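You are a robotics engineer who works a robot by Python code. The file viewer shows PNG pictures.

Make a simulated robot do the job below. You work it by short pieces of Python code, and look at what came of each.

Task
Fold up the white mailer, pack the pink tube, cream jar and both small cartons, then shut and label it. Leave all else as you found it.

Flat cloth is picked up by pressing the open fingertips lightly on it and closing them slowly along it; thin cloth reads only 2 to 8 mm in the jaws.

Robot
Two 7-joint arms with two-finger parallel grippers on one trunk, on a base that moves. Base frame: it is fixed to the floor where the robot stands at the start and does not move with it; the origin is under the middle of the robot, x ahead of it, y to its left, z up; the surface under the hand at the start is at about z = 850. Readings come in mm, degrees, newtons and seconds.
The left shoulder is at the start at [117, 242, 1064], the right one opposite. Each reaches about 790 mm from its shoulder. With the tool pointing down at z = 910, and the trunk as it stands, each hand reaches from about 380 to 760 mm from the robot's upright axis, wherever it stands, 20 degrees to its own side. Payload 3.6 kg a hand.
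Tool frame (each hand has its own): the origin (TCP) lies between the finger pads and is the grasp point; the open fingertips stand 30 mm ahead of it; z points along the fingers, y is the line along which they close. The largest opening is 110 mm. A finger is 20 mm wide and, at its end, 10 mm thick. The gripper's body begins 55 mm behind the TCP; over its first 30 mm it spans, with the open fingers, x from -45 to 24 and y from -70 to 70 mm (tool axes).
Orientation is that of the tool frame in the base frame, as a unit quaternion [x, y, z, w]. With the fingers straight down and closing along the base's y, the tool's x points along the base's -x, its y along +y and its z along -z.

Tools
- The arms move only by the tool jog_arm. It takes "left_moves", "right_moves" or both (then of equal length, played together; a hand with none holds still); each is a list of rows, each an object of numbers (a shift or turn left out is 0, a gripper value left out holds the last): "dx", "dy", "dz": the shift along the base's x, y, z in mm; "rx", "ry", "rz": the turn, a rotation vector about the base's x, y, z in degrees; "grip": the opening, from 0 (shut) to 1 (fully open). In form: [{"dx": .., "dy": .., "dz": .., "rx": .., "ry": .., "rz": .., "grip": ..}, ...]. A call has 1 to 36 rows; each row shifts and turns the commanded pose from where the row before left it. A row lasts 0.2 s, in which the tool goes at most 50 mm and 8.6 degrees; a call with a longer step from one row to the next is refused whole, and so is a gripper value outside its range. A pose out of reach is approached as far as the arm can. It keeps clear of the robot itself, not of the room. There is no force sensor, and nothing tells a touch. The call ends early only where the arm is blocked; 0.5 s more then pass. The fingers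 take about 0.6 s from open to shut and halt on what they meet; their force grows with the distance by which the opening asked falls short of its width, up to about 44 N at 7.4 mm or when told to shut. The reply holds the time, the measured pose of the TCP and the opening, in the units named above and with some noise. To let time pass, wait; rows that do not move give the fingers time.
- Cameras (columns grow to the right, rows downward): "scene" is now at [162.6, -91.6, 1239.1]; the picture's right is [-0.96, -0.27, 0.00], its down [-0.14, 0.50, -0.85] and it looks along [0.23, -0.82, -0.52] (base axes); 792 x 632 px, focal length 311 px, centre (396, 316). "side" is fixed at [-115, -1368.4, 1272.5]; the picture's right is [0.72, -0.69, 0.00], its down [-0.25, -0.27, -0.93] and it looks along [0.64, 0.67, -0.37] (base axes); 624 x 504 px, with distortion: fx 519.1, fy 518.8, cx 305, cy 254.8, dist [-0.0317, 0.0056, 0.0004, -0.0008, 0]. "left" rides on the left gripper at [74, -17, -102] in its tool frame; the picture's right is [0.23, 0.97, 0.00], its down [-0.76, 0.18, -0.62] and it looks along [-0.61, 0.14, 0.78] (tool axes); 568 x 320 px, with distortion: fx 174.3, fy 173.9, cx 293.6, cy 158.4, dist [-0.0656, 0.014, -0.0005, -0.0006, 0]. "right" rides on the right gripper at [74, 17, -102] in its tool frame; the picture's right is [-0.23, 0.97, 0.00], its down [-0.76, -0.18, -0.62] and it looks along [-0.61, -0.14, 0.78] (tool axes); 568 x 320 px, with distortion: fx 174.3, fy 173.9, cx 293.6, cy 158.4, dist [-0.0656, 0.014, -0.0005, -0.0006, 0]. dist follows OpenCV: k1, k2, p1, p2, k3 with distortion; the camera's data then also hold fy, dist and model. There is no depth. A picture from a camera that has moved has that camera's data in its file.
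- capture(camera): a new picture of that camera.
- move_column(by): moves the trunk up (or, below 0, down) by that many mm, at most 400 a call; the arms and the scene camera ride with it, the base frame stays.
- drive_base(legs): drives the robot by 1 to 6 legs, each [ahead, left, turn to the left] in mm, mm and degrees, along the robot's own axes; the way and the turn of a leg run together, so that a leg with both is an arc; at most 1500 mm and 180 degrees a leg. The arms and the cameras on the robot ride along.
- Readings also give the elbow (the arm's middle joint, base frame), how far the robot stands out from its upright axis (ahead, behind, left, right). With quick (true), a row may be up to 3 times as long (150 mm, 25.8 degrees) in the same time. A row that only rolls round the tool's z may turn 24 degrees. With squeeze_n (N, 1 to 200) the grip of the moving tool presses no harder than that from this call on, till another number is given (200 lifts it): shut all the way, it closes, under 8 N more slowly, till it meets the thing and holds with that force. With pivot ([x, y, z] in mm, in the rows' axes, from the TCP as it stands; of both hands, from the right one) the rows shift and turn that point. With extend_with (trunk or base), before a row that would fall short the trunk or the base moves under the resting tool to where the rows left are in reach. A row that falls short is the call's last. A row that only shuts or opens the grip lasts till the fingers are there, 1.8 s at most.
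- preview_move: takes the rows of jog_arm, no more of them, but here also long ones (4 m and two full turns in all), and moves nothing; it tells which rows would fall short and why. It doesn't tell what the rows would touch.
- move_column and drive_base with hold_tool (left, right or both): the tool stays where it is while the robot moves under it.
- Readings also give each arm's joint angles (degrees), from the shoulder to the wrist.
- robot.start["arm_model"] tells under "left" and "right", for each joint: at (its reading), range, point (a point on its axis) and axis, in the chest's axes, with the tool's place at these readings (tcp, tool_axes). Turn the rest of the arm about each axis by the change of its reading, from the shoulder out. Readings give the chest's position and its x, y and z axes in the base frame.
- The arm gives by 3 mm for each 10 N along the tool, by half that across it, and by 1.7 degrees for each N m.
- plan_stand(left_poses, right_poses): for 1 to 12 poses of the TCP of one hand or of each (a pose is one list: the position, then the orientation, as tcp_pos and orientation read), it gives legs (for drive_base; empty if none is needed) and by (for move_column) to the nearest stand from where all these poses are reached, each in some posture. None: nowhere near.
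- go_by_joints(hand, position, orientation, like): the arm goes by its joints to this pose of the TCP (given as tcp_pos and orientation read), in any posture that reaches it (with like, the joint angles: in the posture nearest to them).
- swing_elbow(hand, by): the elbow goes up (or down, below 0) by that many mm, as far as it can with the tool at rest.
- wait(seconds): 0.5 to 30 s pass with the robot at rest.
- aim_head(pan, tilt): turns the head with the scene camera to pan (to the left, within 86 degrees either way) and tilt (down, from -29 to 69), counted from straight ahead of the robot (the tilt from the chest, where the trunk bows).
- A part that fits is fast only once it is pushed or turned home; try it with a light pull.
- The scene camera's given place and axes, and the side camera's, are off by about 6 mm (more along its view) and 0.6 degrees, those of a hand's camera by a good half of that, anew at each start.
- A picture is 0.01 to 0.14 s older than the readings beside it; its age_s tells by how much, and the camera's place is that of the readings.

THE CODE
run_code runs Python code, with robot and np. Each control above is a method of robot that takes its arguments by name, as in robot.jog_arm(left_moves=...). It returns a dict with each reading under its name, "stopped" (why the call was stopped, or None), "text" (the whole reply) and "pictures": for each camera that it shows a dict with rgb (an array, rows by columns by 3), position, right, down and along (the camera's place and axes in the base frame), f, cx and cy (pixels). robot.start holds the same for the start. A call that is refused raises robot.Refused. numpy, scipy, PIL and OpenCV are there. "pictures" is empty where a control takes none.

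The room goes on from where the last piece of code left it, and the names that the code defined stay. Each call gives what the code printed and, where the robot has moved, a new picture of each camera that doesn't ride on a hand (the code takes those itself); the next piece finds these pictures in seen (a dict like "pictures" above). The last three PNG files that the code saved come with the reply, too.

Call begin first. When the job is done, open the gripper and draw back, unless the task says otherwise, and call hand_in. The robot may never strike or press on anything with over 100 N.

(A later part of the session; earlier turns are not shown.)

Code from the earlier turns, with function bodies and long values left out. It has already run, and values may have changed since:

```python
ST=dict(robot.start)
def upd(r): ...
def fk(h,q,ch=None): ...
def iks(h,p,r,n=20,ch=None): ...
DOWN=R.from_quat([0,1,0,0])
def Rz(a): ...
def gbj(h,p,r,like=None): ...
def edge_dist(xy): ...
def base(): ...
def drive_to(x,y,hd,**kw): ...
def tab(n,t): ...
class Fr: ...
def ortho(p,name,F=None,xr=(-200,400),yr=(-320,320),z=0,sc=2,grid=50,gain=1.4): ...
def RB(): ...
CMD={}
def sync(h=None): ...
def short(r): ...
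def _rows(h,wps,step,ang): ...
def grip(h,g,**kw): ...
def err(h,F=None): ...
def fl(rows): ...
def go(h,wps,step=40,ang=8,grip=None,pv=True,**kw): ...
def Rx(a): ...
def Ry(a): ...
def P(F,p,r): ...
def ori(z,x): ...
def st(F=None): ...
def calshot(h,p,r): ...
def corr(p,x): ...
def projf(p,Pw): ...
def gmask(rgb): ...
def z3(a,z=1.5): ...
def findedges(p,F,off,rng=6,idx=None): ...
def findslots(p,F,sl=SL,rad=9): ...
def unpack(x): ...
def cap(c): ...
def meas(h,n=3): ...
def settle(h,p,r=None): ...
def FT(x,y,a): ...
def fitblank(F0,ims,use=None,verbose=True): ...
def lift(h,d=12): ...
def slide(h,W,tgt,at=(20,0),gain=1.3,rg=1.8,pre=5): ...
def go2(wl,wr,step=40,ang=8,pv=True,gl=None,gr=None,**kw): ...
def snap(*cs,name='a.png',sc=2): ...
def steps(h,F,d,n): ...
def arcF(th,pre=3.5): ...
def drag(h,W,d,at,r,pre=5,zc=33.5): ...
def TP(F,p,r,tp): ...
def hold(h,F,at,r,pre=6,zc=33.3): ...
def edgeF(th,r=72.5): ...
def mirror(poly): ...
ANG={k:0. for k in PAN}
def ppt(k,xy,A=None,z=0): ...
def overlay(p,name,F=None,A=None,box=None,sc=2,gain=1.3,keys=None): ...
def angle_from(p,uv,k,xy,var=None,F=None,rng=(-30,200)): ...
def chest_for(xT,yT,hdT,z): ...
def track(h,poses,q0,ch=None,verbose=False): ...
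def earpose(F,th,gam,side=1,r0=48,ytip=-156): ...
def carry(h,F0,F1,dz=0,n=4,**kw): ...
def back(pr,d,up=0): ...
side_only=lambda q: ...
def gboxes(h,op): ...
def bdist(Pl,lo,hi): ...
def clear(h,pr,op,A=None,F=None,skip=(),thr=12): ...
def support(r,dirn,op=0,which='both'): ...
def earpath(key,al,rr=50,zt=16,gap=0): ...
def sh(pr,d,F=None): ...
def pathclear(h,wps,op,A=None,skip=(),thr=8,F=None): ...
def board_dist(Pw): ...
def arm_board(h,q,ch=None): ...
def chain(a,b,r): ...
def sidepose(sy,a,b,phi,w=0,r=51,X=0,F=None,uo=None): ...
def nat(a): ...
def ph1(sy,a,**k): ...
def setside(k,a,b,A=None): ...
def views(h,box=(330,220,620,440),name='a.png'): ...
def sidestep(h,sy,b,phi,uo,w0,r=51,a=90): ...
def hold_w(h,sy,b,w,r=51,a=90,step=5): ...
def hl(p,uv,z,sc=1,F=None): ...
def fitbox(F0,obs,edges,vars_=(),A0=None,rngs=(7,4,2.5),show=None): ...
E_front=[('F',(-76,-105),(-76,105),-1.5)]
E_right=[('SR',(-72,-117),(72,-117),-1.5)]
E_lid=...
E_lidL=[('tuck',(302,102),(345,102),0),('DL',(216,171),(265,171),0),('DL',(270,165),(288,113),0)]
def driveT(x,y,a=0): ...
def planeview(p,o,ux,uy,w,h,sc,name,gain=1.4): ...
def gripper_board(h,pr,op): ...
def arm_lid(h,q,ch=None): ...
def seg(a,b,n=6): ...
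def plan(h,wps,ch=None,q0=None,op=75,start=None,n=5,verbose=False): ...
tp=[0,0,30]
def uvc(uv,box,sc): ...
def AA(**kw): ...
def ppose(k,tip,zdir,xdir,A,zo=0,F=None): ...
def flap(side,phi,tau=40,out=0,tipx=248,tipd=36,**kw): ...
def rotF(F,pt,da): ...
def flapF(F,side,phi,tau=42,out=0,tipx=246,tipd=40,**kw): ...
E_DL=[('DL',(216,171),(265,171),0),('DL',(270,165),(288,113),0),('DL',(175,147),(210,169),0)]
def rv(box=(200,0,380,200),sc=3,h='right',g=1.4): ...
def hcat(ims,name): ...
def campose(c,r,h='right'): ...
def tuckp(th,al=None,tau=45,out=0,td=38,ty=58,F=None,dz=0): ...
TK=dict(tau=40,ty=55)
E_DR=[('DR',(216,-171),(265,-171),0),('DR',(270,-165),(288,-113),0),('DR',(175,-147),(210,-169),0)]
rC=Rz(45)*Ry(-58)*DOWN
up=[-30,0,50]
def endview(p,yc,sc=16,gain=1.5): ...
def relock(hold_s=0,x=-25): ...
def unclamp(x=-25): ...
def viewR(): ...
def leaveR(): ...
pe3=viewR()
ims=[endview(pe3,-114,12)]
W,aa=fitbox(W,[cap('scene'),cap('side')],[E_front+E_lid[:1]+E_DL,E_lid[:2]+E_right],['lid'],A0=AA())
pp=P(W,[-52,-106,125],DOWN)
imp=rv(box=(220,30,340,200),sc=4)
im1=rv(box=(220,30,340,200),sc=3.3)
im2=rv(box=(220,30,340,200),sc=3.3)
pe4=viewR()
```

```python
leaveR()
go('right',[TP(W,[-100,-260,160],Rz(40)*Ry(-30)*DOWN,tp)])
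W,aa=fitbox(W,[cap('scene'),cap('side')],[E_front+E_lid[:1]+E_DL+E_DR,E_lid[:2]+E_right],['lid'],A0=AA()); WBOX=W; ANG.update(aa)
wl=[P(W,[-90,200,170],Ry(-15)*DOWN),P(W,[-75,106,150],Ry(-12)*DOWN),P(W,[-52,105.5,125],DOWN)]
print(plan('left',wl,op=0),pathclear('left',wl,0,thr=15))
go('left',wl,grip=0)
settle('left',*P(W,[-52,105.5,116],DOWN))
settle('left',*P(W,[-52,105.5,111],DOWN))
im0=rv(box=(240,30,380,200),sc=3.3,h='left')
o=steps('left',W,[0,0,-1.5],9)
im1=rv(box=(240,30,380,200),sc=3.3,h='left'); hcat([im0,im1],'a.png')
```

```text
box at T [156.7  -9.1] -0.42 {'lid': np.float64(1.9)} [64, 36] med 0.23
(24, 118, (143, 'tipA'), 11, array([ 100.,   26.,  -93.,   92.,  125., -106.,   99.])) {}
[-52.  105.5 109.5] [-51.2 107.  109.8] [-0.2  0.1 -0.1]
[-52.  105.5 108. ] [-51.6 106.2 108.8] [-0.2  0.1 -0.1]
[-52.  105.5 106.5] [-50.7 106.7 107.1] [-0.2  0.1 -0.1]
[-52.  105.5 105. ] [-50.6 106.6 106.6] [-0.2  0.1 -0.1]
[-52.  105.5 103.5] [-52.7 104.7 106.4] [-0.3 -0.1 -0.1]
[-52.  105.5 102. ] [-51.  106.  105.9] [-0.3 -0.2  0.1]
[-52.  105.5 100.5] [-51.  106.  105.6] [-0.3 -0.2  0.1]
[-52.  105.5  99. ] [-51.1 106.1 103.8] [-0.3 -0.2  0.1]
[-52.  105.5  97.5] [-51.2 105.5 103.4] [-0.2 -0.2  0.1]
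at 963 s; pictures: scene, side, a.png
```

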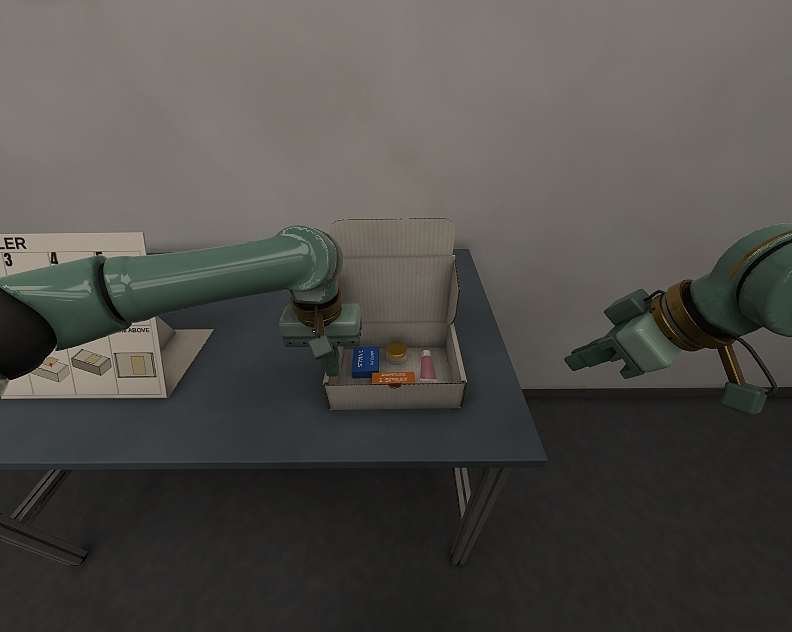

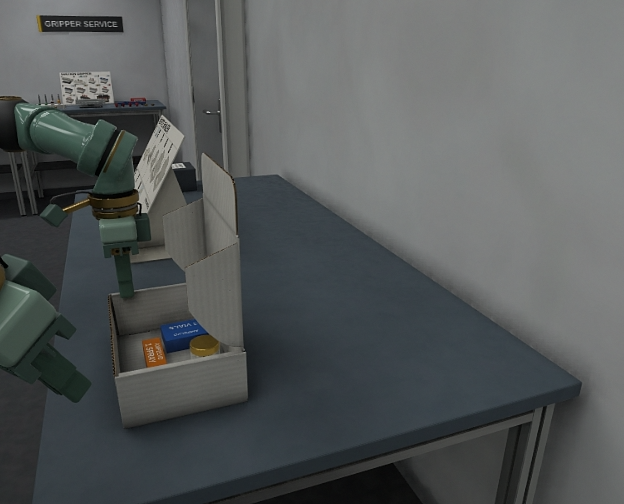

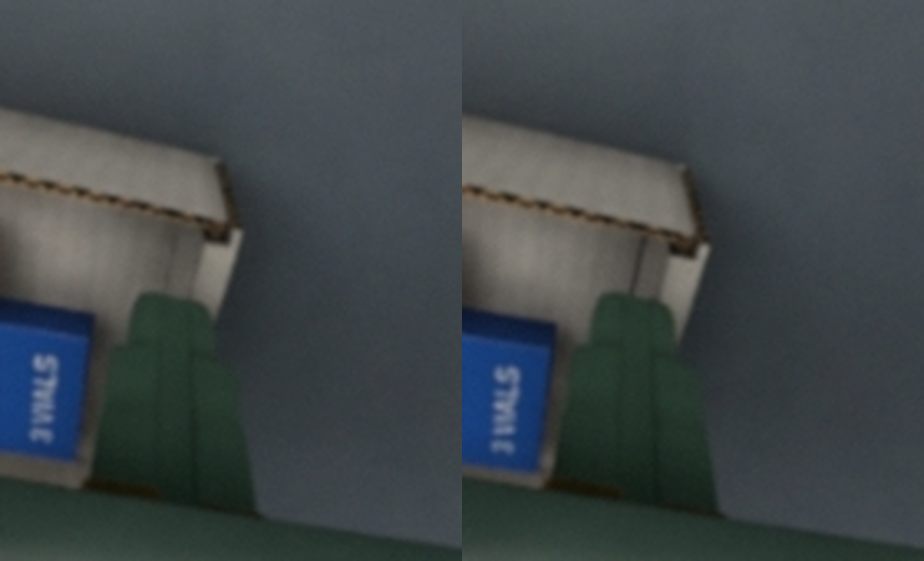

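```python
o=steps('left',W,[0,0,-1.0],2)
upd(robot.wait(seconds=2)); print(err('left',W))
go('left',[P(W,[-52,105.5,108],DOWN)],step=3,pv=False)
go('left',[P(W,[-52,105.5,122],DOWN)],step=6,pv=False)
im2=rv(box=(240,30,380,200),sc=3.3,h='left')
go('left',[P(W,[-75,106,150],Ry(-12)*DOWN),P(W,[-90,220,200],Ry(-15)*DOWN),TP(W,[-80,380,230],Rz(-10)*Ry(-20)*DOWN,tp)])
vR=campose([-135,-114,86],rC); vL=campose([-135,114,86],rC)
pe5=viewR()
go('right',[sh(vR,up),sh(vL,up),vL]); upd(robot.wait(seconds=0.5)); pe6=cap('right')
hcat([endview(pe6,114,14),endview(pe5,-114,14),im2],'a.png')
go('right',[sh(vL,[-30,0,70]),sh(vR,[-30,0,70]),TP(W,[-100,-260,160],Rz(40)*Ry(-30)*DOWN,tp)])
```

```text
[-52.  105.5  96.5] [-51.9 106.4 104.2] [-0.2 -0.2  0.1]
[-52.  105.5  95.5] [-51.7 106.  105.9] [-0.3 -0.3  0.1]
(array([ 0.3,  0.6, 10.5]), array([-0.2, -0.3,  0.1]))
at 980 s; pictures: scene, side, a.png
```

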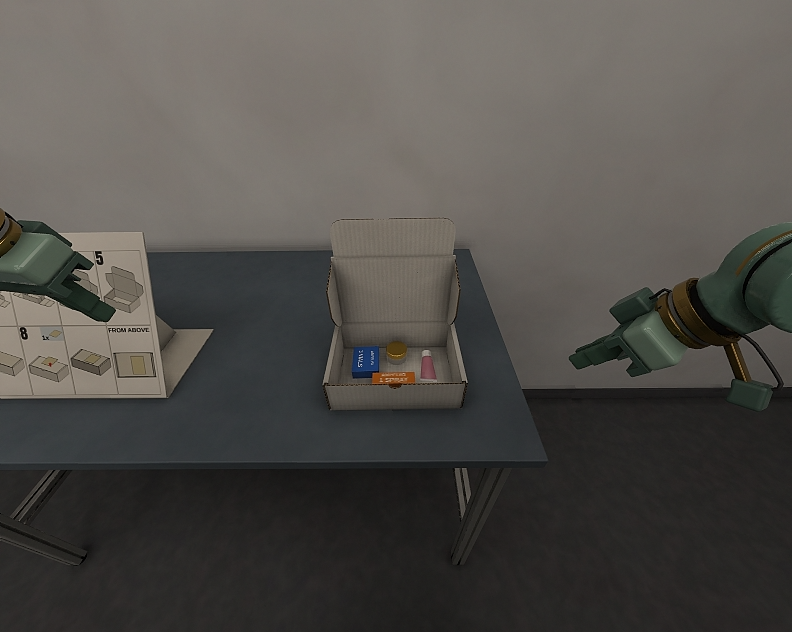

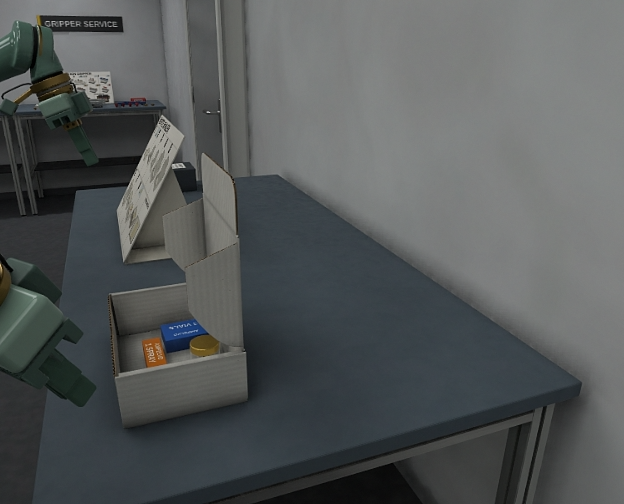

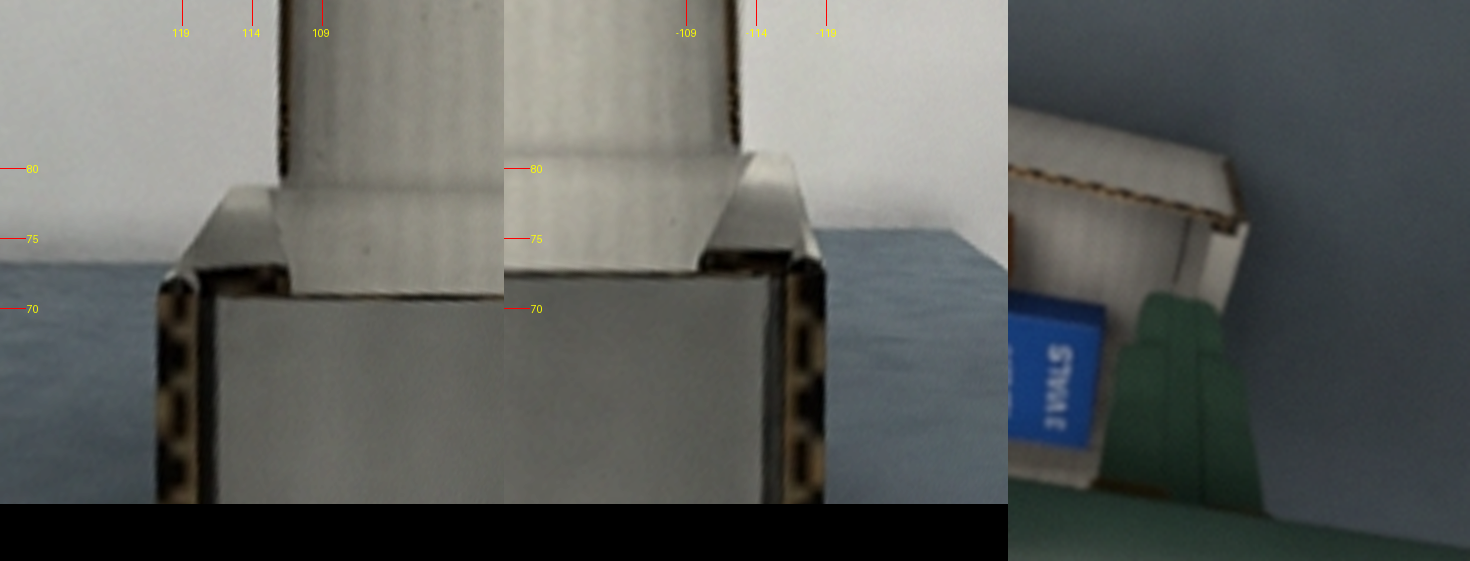

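```python
W,aa=fitbox(W,[cap('scene'),cap('side')],[E_front+E_lid[:2]+E_lidL[:1]+E_DL+E_DR,E_lid[:2]+E_right+E_DR],['lid','tuck','DL','DR'],A0=AA()); WBOX=W; ANG.update(aa)
th0=ANG['tuck']; al0=180-ANG['B']-ANG['lid']; print(al0)
preL=tuckp(th0,out=60,**TK)[0]; gL=tuckp(th0,**TK)[0]
wl=[sh(preL,[-70,90,0]),preL]
print(plan('left',wl,op=30),pathclear('left',wl+[gL],30,thr=14))
go('left',wl,grip=30/110)
go('left',[gL],step=15); print(err('left',W))
overlay(cap('left'),'a.png',sc=2)
path1=[tuckp(t,**TK)[0] for t in range(10,101,10)]
path2=[tuckp(t,a,**TK)[0] for t,a in ((90,85),(80,78),(72,70),(66,62),(62,55),(58,48),(55,42))]
def pvw(h,wps,step=50,ang=8.5):
    rows=fl(_rows(h,wps,1000,1000)); t=robot.preview_move(**{h+'_moves':rows[:36]}); print(t['text'])
pvw('left',path1+path2)
m,qs=track('left',path1+path2,ST['left_joint angles'],verbose=True)
```

```text
box at T [156.6  -8.4] -0.16 {'lid': np.float64(2.5), 'tuck': np.float64(-0.1), 'DL': np.float64(89.6), 'DR': np.float64(91.3)} [73, 49] med 0.21
89.27056447061547
(12, 124, (141, 'tipA'), -8, array([ 100.,   12.,  -42.,   40.,  134., -127.,  -14.])) {}
(array([ 0.2, -0.2, -0. ]), array([-0.2,  0.2,  0.1]))
every row is in reach
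[  90.   18.  -47.   64.  122. -107.  -19.] 41 [-30. 312. 292.]
[ 85.  23. -46.  78. 113. -98. -21.] 46 [-41. 337. 270.]
[ 80.  27. -46.  89. 103. -90. -25.] 50 [-53. 357. 249.]
[ 76.  30. -45.  98.  92. -81. -28.] 46 [-67. 372. 229.]
[ 70.  32. -45. 105.  81. -73. -32.] 39 [-82. 384. 207.]
[ 64.  33. -44. 111.  69. -65. -37.] 33 [-99. 391. 183.]
[ 57.  34. -42. 114.  56. -55. -43.] 30 [-117.  393.  158.]
[ 51.  33. -41. 115.  44. -44. -50.] 29 [-137.  392.  134.]
[ 45.  33. -41. 114.  32. -32. -57.] 30 [-154.  388.  114.]
[ 41.  31. -40. 110.  21. -17. -65.] 34 [-169.  380.   97.]
[ 41.  32. -40. 115.  26. -27. -59.] 29 [-168.  387.  103.]
[ 40.  33. -39. 120.  27. -33. -55.] 24 [-175.  392.  101.]
[ 36.  34. -38. 124.  25. -34. -54.] 20 [-190.  394.   92.]
[ 31.  34. -37. 126.  20. -31. -55.] 18 [-211.  395.   81.]
[ 26.  33. -36. 127.  14. -26. -57.] 17 [-233.  393.   70.]
[ 20.  33. -35. 127.   7. -20. -60.] 17 [-256.  390.   60.]
[ 16.  31. -34. 126.   1. -14. -62.] 18 [-275.  385.   52.]
at 985 s; pictures: scene, side, a.png
```

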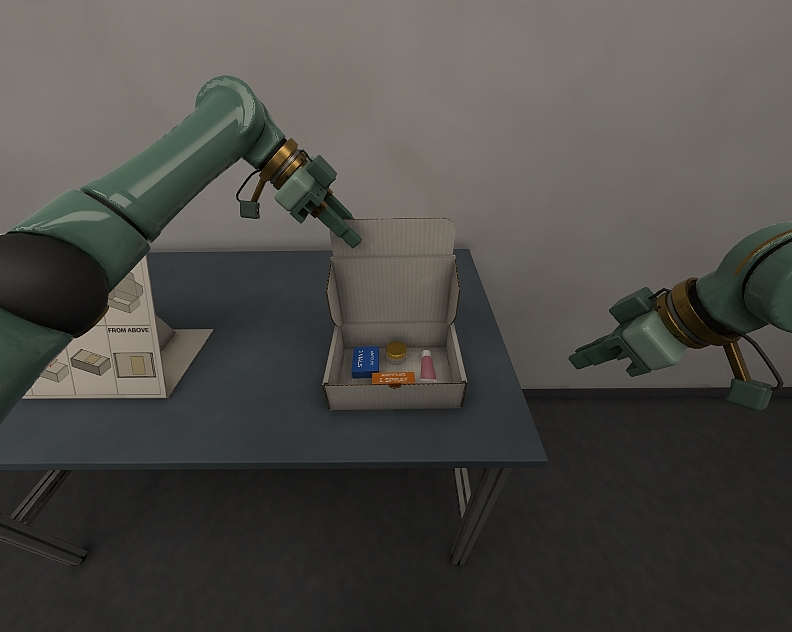

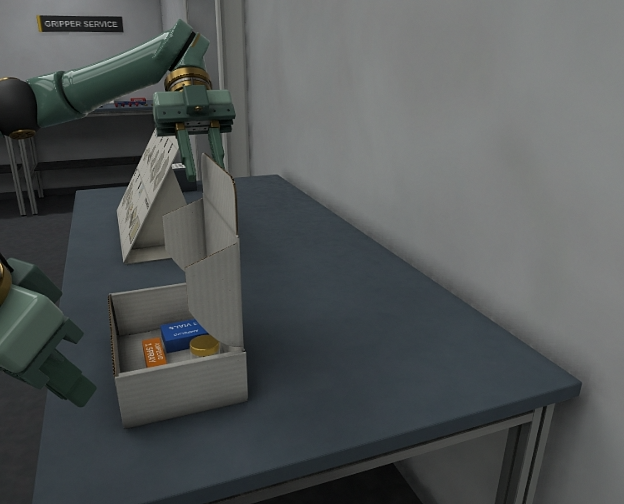

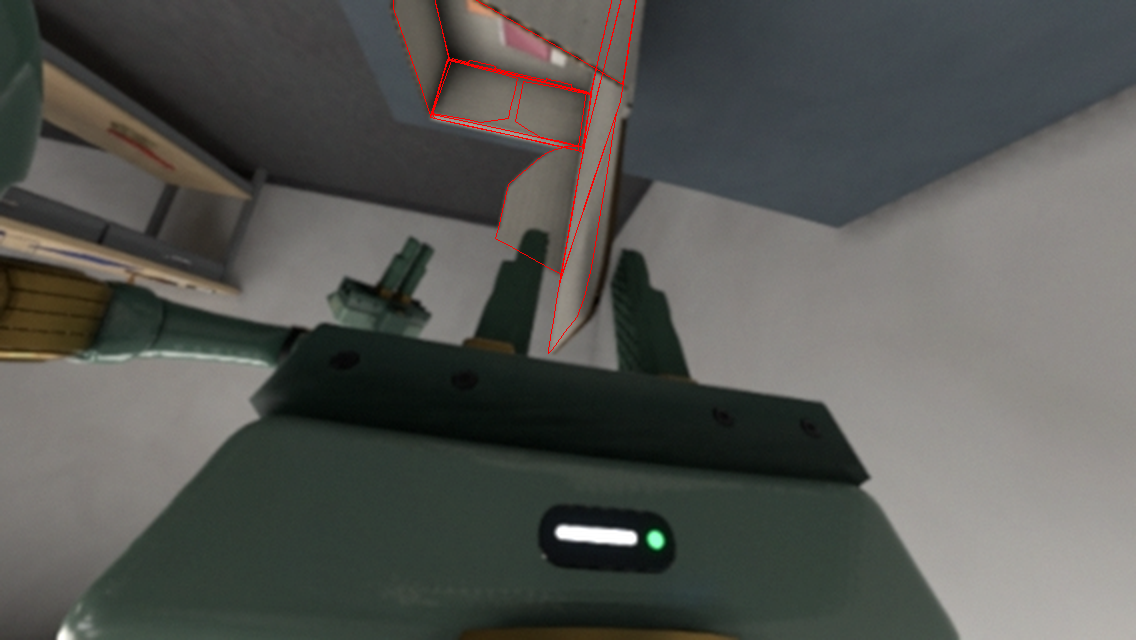

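```python
print(grip('left',8/110)); print(grip('left',0))
go('left',[tuckp(t,dz=-1.5,**TK)[0] for t in range(5,56,5)],ang=5.5)
print(err('left',W),np.round(ST['left_joint angles']))
pd=cap('side'); overlay(pd,'a.png',A=AA(tuck=55),box=(80,120,380,450),sc=3)
overlay(cap('scene'),'b.png',A=AA(tuck=55),box=(280,190,520,430),sc=4)
```

```text
8.2
1.8
(array([0.2, 1. , 1.2]), array([ 0. ,  0.6, -0.2])) [ 76.  39. -57. 108.  75. -59. -31.]
at 989 s; pictures: scene, side, a.png, b.png
```

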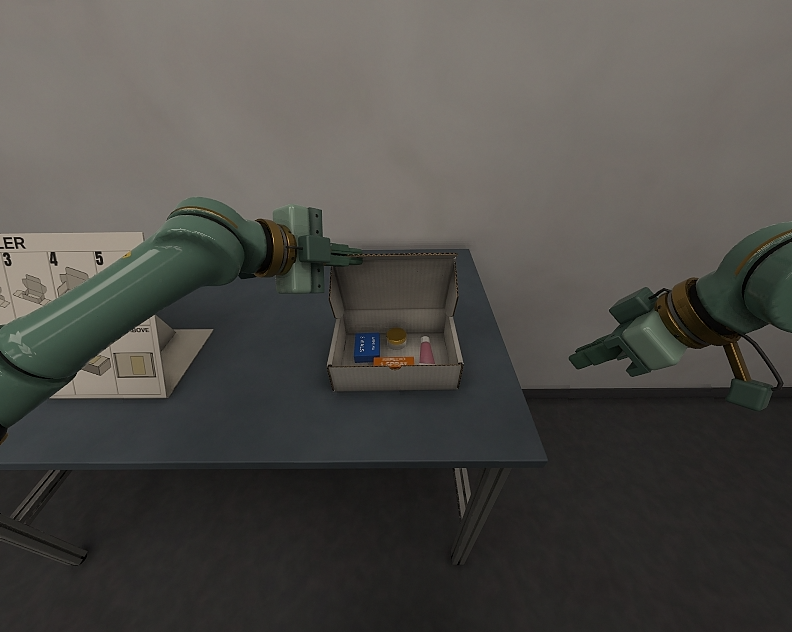

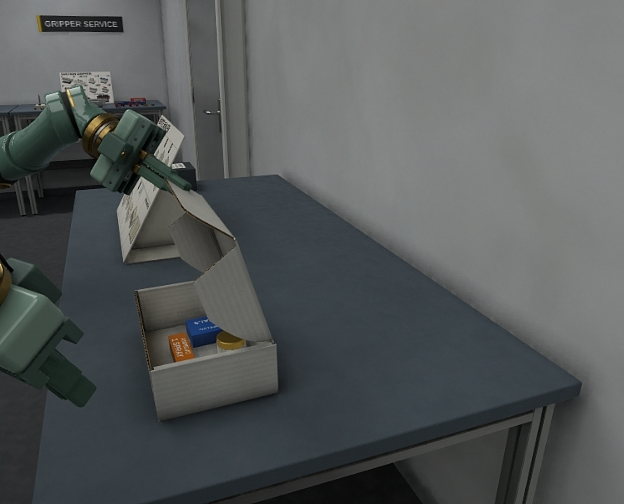

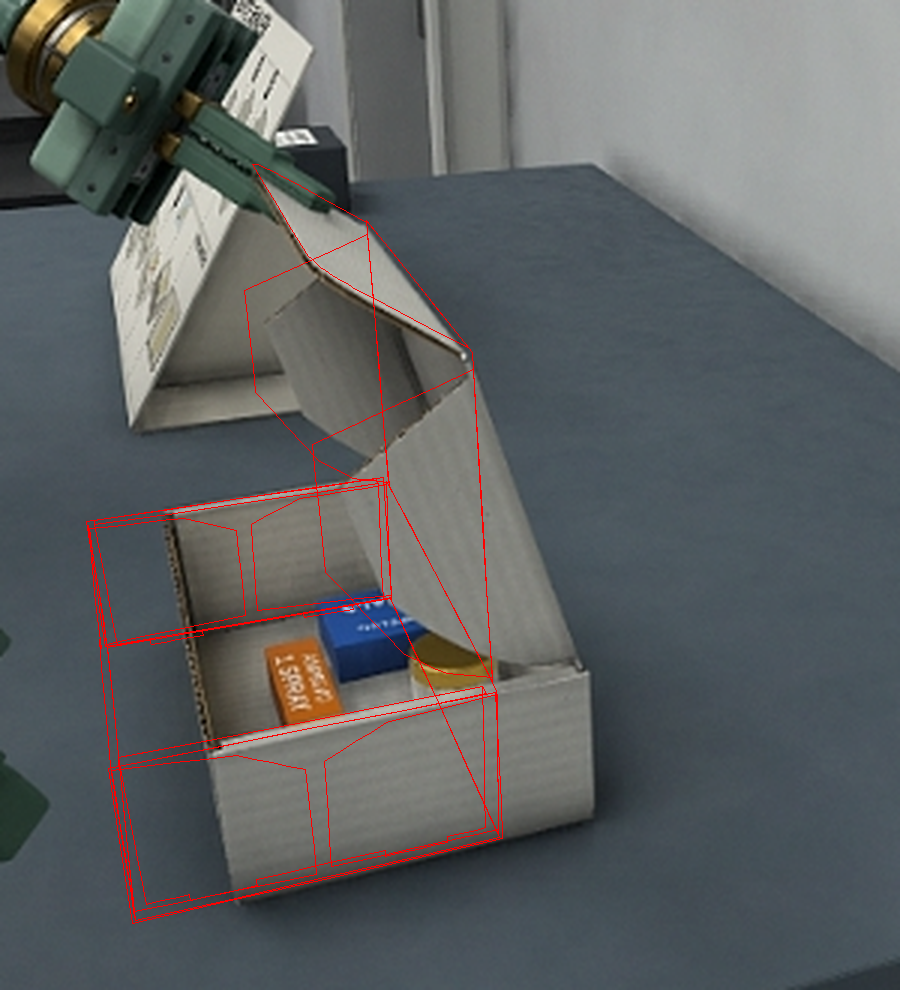

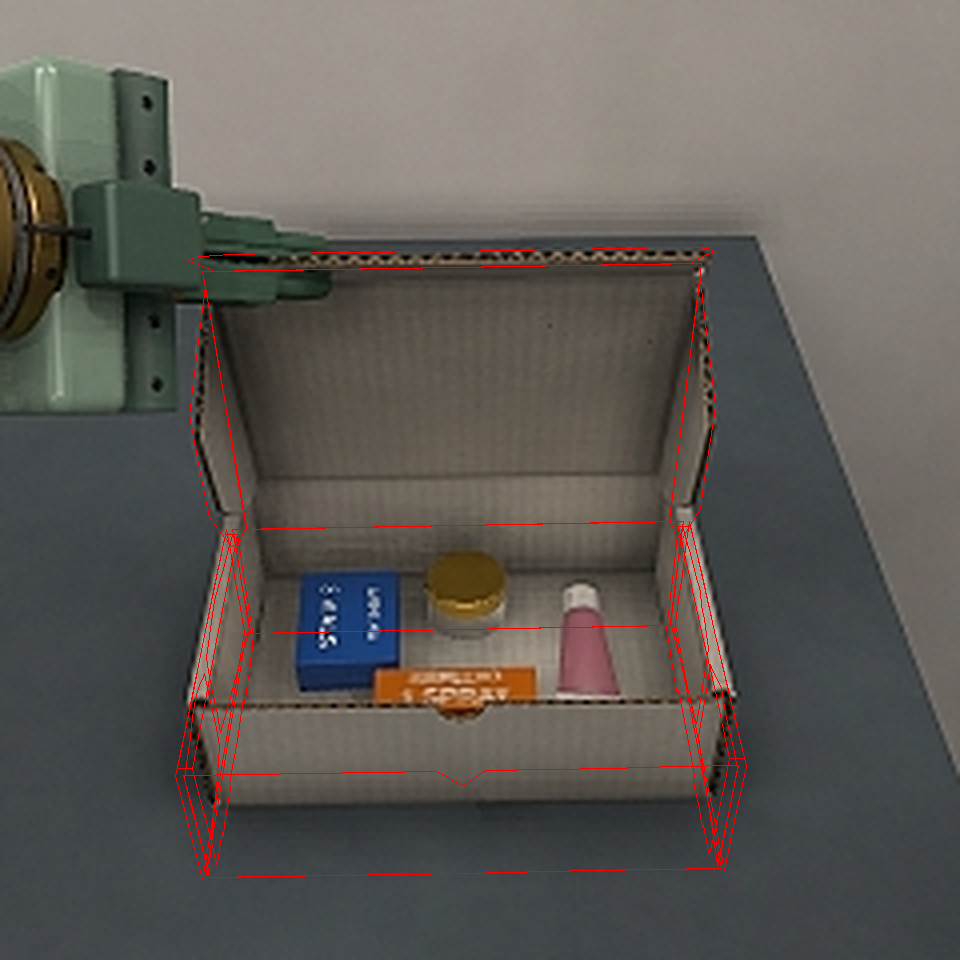

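```python
WA=W
o_=WA.w([38,0,0]); W1=Fr(o_[0],o_[1],WA.a)
W1,aa=fitbox(W1,[cap('scene'),cap('side')],[E_front+E_DL+E_DR,E_right+E_DR],['lid'],A0=AA(lid=17.5,tuck=40))
print(WA.l(W1.o))
rB=Rz(90)*Ry(-45)*DOWN
xb=WA.l(W1.o)[0]+93.5
wr=[TP(WA,[60,-215,90],Rz(75)*Ry(-40)*DOWN,tp),TP(WA,[xb+14,-150,60],rB,tp),TP(WA,[xb+12,-79,36],rB,tp)]
print(plan('right',wr,op=0,verbose=True,n=3),pathclear('right',wr,0,A=AA(lid=17.5,tuck=40),F=W1,thr=15))
print(clear('right',TP(WA,[93.5,-79,36],rB,tp),0,F=WA,thr=15))
```

```text
box at T [197.5  -8.5] -0.22 {'lid': np.float64(19.2)} [47, 23] med 0.17
[4.08703209e+01 2.25175072e-02 0.00000000e+00]
[ 76.  62. -63. 104. 115. -77.   2.] 40 [-170. -511.  268.]
[ 73.  41. -54.  69. 124. -90. -30.] 40 [ -99. -434.  226.]
[  77.   21.  -41.   38.  120. -103.  -44.] 36 [ -48. -344.  230.]
[  89.    6.  -25.    2.  101. -105.  -67.] -48 [ -21. -269.  293.]
[ 88.   3. -11.   2.  84. -99. -68.] -44 [ -21. -261.  289.]
[ 86.   0.  -1.   2.  72. -95. -68.] -45 [ -21. -250.  283.]
(-48, 488, (496, 'tipA'), -16, array([ 86.,   0.,  -1.,   2.,  72., -95., -68.])) {('B', 'fA'): 12, ('BR', 'fA'): 12, ('SR', 'fA'): 14, ('lid', 'fA'): 12, ('DR', 'fA'): 13}
[('B', 'tipA', 6), ('B', 'fA', 0), ('BR', 'tipA', 9), ('BR', 'fA', 0), ('SR', 'tipA', 12), ('SR', 'fA', 2), ('PR', 'fA', 5), ('IR', 'tipA', 12), ('IR', 'fA', 5), ('lid', 'tipA', 11), ('lid', 'fA', 0), ('lid', 'blk', 9), ('DR', 'fA', 0), ('DR', 'blk', 9)]
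at 989 s; pictures: none, as the robot has not moved
```

```python
o_=WA.w([-45,0,0]); WB=Fr(o_[0],o_[1],WA.a)
go('left',[tuckp(55,dz=-3,F=WB,**TK)[0]],step=8)
o_=WB.w([41,0,0]); W1=Fr(o_[0],o_[1],WA.a)
W1,aa=fitbox(W1,[cap('scene'),cap('side')],[E_front+E_DL+E_DR,E_right+E_DR],['lid'],A0=AA(lid=19,tuck=38))
print(WB.l(W1.o), err('left',W))
xb=WB.l(W1.o)[0]+93.5
wr=[TP(WB,[60,-215,90],Rz(75)*Ry(-40)*DOWN,tp),TP(WB,[xb+9,-150,60],rB,tp),TP(WB,[xb+8,-79,36],rB,tp)]
print(plan('right',wr+[TP(WB,[93.5,-79,36],rB,tp)],op=0,verbose=True,n=3),pathclear('right',wr,0,A=AA(lid=19,tuck=38),F=W1,thr=15))
overlay(cap('side'),'a.png',F=W1,A=AA(lid=aa['lid'],tuck=57.5-aa['lid']),box=(60,120,360,450),sc=3)
```

```text
box at T [160.   -6.1] -0.64 {'lid': np.float64(16.0)} [15, 7] med 0.37
[48.30841749  2.35790001  0.        ] (array([ 1.1,  0.9, -0.6]), array([-0. ,  0.2, -0.1]))
[ 76.  66. -65. 110. 114. -75.   4.] 34 [-186. -521.  274.]
[ 70.  50. -57.  85. 125. -83. -26.] 39 [-132. -471.  230.]
[ 70.  33. -48.  62. 125. -96. -36.] 39 [ -84. -402.  208.]
[  82.   10.  -31.   17.  112. -108.  -59.] -4 [ -29. -290.  255.]
[  81.    6.  -23.   15.  101. -105.  -60.] 13 [ -27. -268.  251.]
[  79.    2.  -17.   17.   93. -102.  -59.] -4 [ -29. -250.  241.]
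[  67.    7.  -20.   43.  100. -109.  -43.] 30 [ -55. -276.  179.]
[  60.   13.  -26.   58.  106. -108.  -36.] 36 [ -76. -304.  151.]
(-4, 469, (495, 'tipA'), -38, array([  60.,   13.,  -26.,   58.,  106., -108.,  -36.])) {('B', 'tipA'): 14, ('B', 'fA'): 9, ('BR', 'tipA'): 15, ('BR', 'fA'): 9, ('SR', 'fA'): 10, ('PR', 'fA'): 14, ('IR', 'fA'): 14, ('lid', 'fA'): 9, ('DR', 'fA'): 10}
at 991 s; pictures: scene, side, a.png
```

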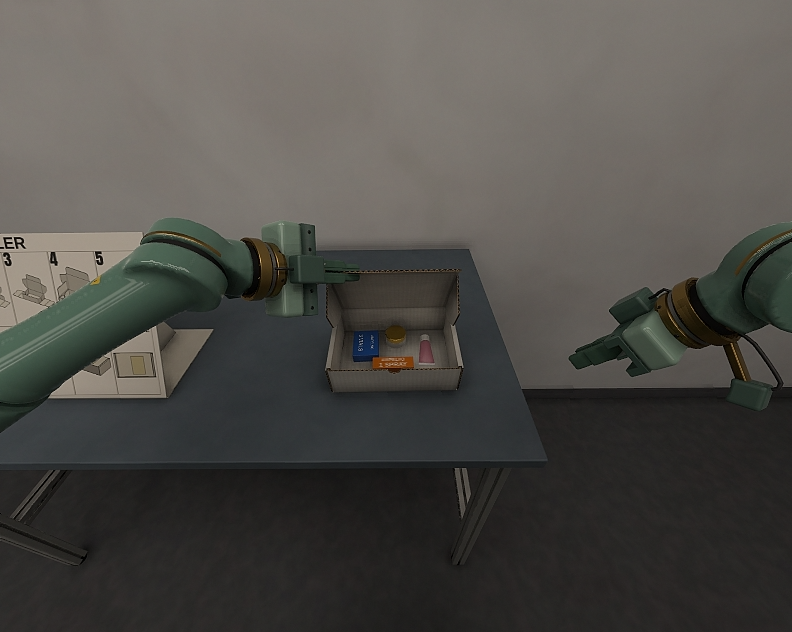

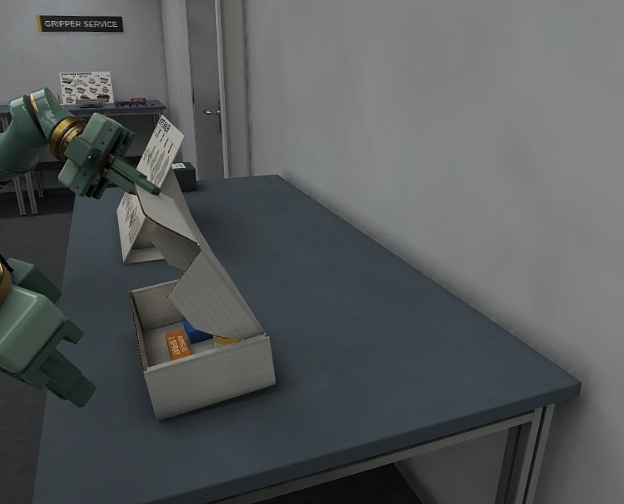

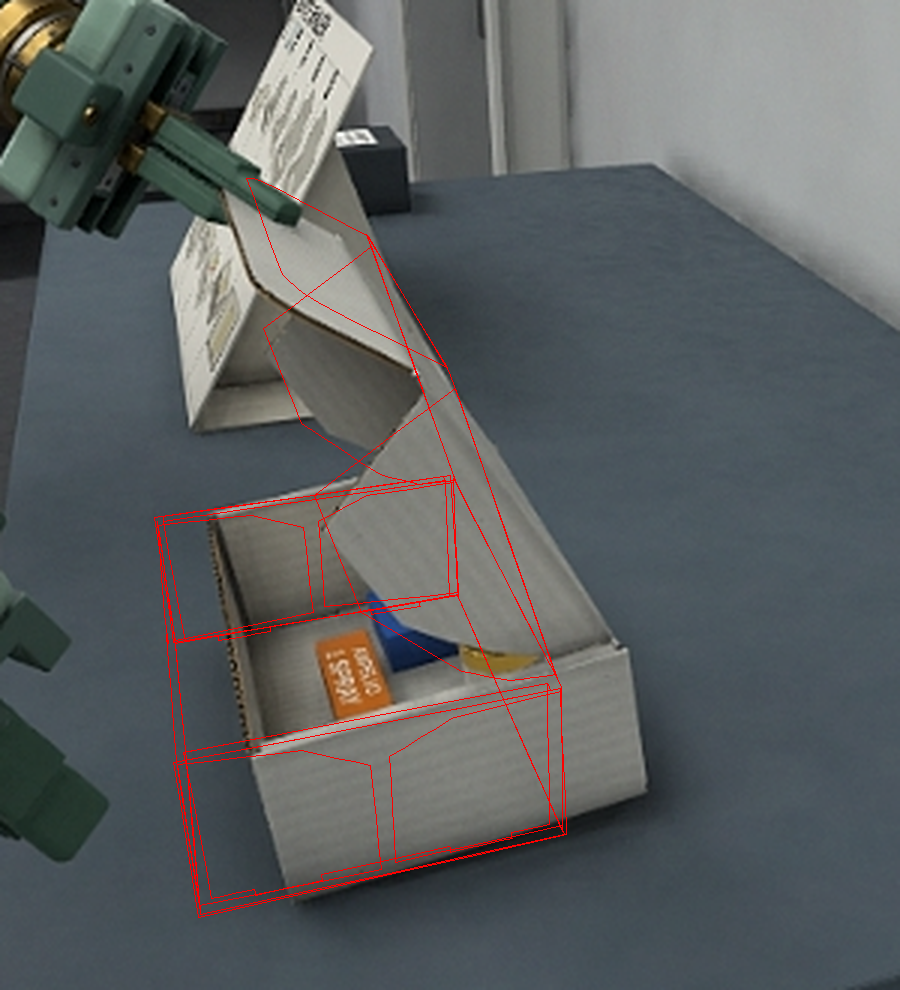

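```python
W=FT(197,-8.5,-0.22); WBOX=W
p_=tuckp(24,57,**TK)[0]; print(W.l(CMD['left'][0]).round(),W.l(p_[0]).round())
go('left',[p_],step=6)
overlay(cap('side'),'a.png',A=AA(lid=180-ANG['B']-57,tuck=24),box=(60,120,360,450),sc=3)
go('left',[tuckp(t,a,**TK)[0] for t,a in ((22,62),(20,68),(18,74),(16,78))],step=10)
print(grip('left',36/110))
go('left',[tuckp(16,78,out=60,**TK)[0]],step=20)
W,aa=fitbox(W,[cap('scene'),cap('side')],[E_front+E_lid[:2]+E_DL+E_DR,E_lid[:2]+E_right+E_DR],['lid','tuck'],A0=AA(lid=13,tuck=15),rngs=(10,5,2.5)); WBOX=W; ANG.update(aa)
overlay(cap('side'),'b.png',box=(60,120,360,450),sc=3)
```

```text
[-59.  74. 253.] [-54.  74. 232.]
36.3
box at T [199.3  -8.8] -0.76 {'lid': np.float64(15.6), 'tuck': np.float64(12.4)} [72, 45] med 0.24
at 996 s; pictures: scene, side, a.png, b.png
```

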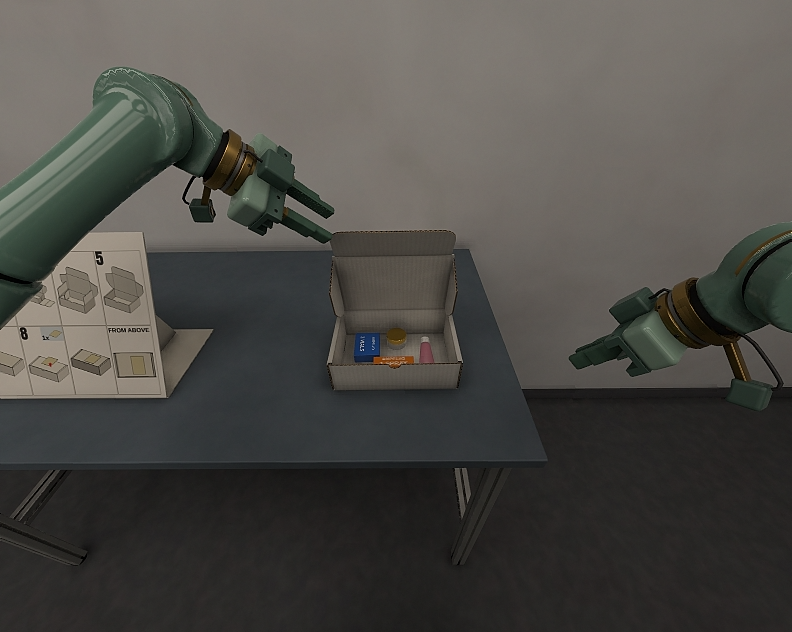

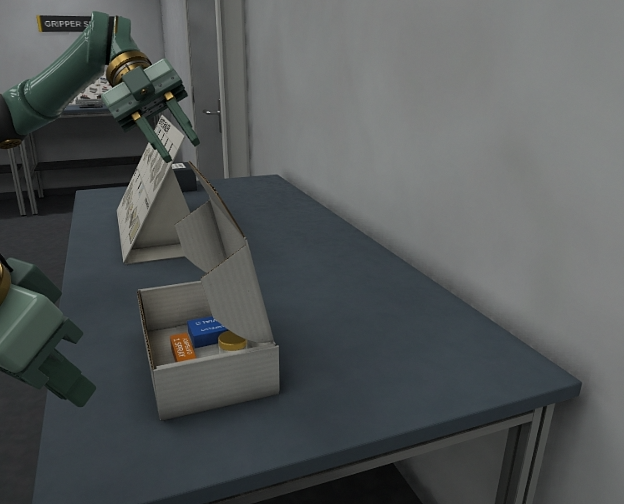

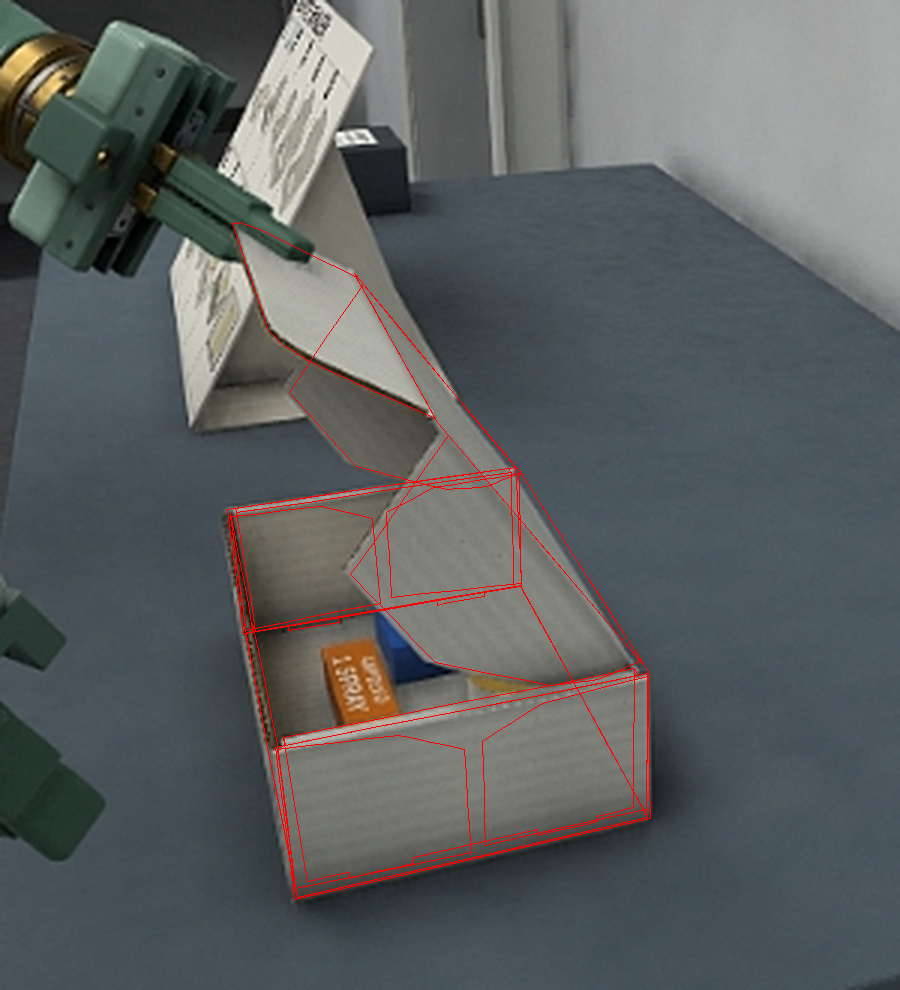

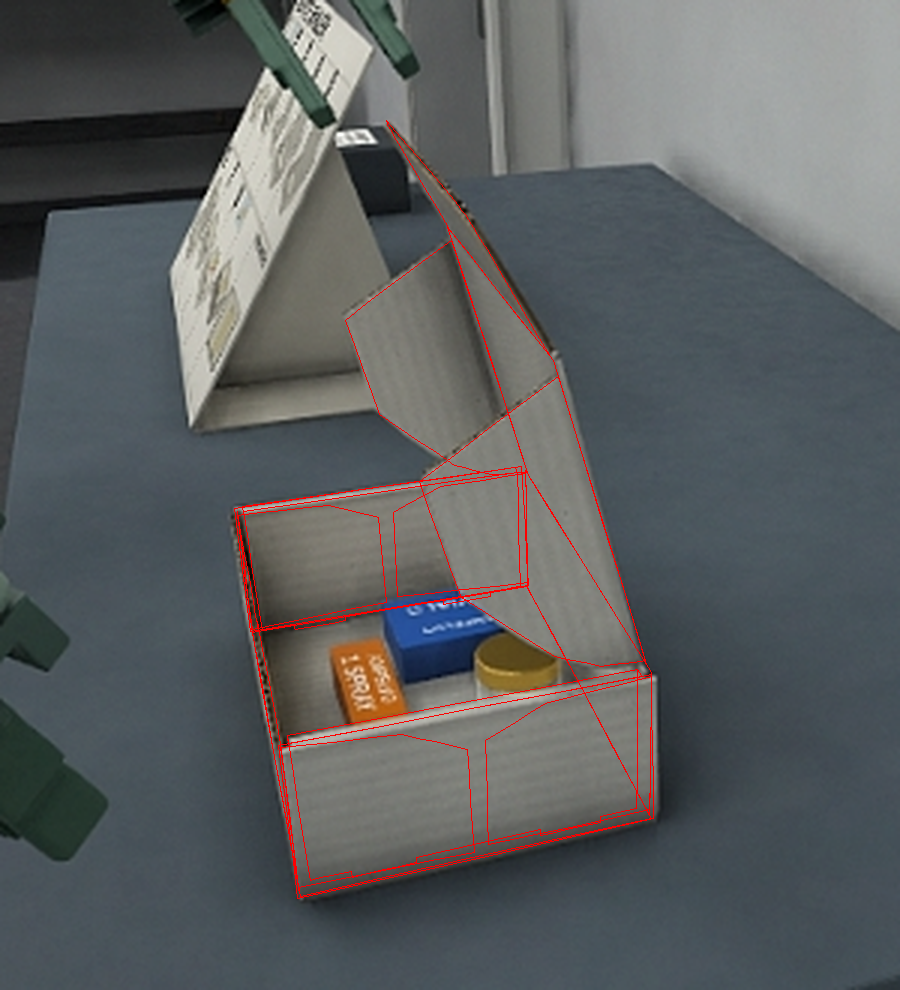

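```python
p,r=CMD['left']; go('left',[(p+W.R.apply([-85,15,10]),r)])
driveT(-332,-5,0)
W,aa=fitbox(W,[cap('scene'),cap('side')],[E_front+E_lid[:2]+E_DL+E_DR,E_lid[:2]+E_right+E_DR],['lid','tuck'],A0=AA()); WBOX=W; ANG.update(aa)
wr=[TP(W,[40,-215,90],Rz(75)*Ry(-40)*DOWN,tp),TP(W,[104,-150,60],rB,tp),TP(W,[102,-79,36],rB,tp)]
print(plan('right',wr,op=0,n=3),pathclear('right',wr,0,thr=15))
go('right',wr,grip=0)
go('right',[TP(W,[94,-79,36],rB,tp)],step=4); print(err('right',W))
th0=ANG['tuck']; al0=180-ANG['B']-ANG['lid']
preL=tuckp(th0,al0,out=60,**TK)[0]; gL=tuckp(th0,al0,**TK)[0]
go('left',[preL],grip=30/110); go('left',[gL],step=15); print(err('left',W))
overlay(cap('left'),'a.png',sc=2); overlay(cap('right'),'b.png',sc=2)
pvw('left',[tuckp(t,a,**TK)[0] for t,a in ((20,79),(30,82),(45,85),(60,86),(75,86),(90,86),(100,86),(85,75),(70,62),(60,50),(55,42))])
```

```text
robot at T [-331.   -3.] -0.1
box at T [199.6  -8.5] -0.72 {'lid': np.float64(15.8), 'tuck': np.float64(11.6)} [66, 43] med 0.27
(33, 470, (497, 'tipA'), -26, array([  67.,   13.,  -35.,   47.,  111., -101.,  -43.])) {('B', 'tipA'): 14, ('B', 'fA'): 9, ('BR', 'tipA'): 14, ('BR', 'fA'): 9, ('SR', 'fA'): 10, ('PR', 'fA'): 14, ('IR', 'fA'): 14, ('lid', 'fA'): 9, ('DR', 'fA'): 9}
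(array([-0.7,  1. ,  0.5]), array([ 0.2, -0.3,  0.3]))
(array([-0.9, -1.9, -0.3]), array([ 0.2,  0.2, -0.1]))
every row is in reach
at 1005 s; pictures: scene, side, a.png, b.png
```

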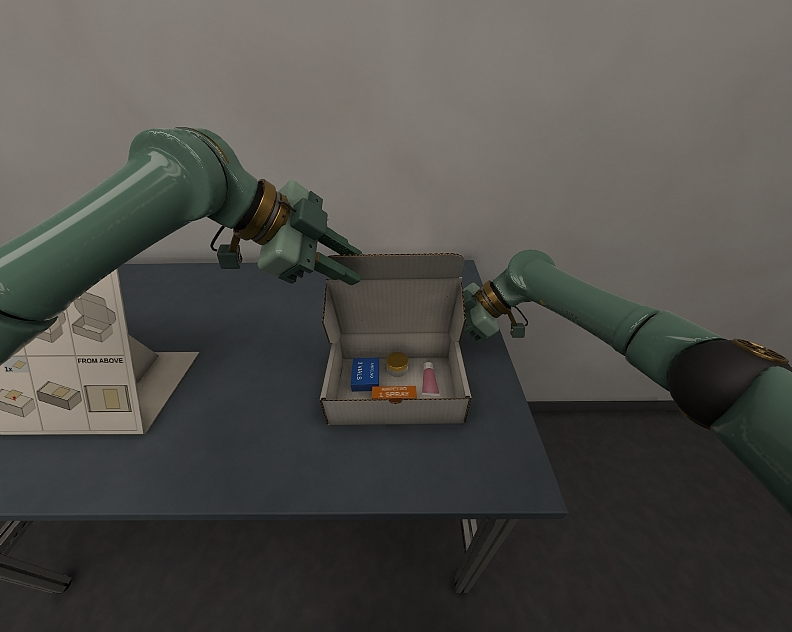

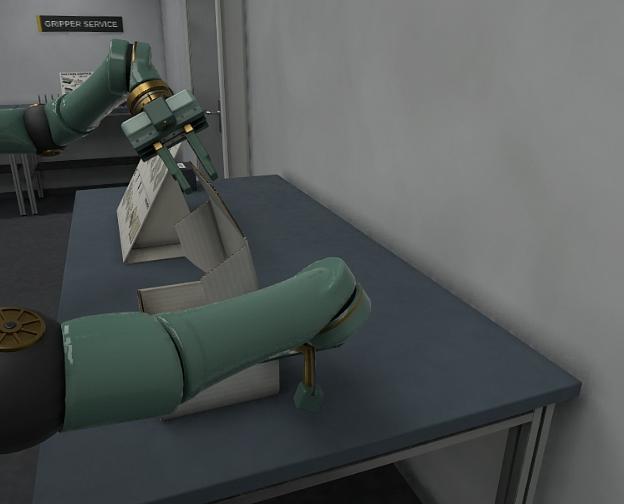

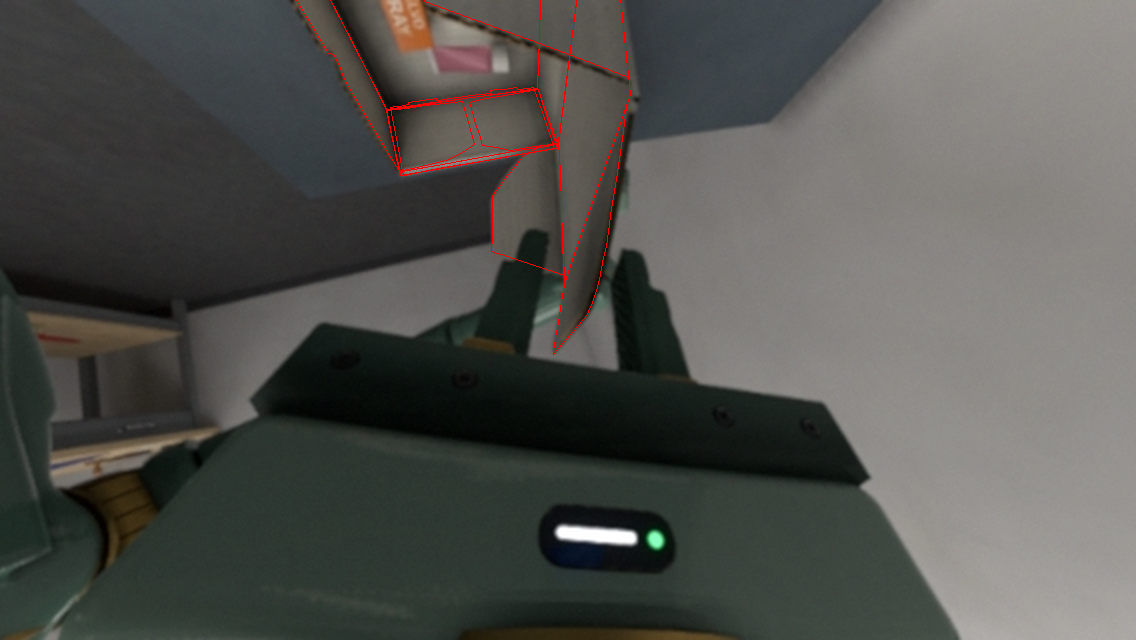

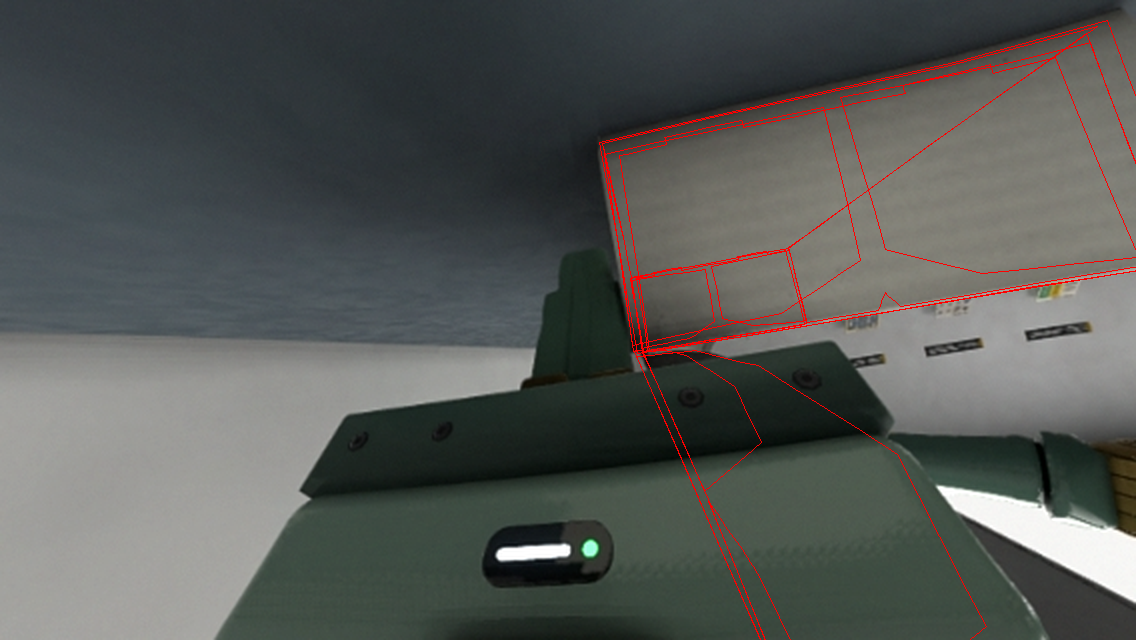

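```python
print(grip('left',8/110)); print(grip('left',0))
seq=[(16,77.5),(20,79),(25,80.5),(30,82),(35,83),(40,84),(45,85),(50,85),(55,85),(60,85)]
go('left',[tuckp(t,a,dz=-0.5,**TK)[0] for t,a in seq],ang=5.5)
print(err('left',W),err('right',W),np.round(ST['left_joint angles']))
A=AA(tuck=60,lid=180-ANG['B']-85)
o1=overlay(cap('side'),None,A=A,box=(100,120,340,450),sc=2.6); o2=overlay(cap('scene'),None,A=A,box=(280,210,520,450),sc=3.5); hcat([o1,o2],'a.png')
```

```text
8.2
1.7
(array([-3.4, -0.8,  2.1]), array([ 0.2,  0.1, -0.5])) (array([-0.7,  1. ,  0.3]), array([ 0.3, -0.2,  0.3])) [ 68.  44. -56. 122.  58. -55. -26.]
at 1008 s; pictures: scene, side, a.png
```

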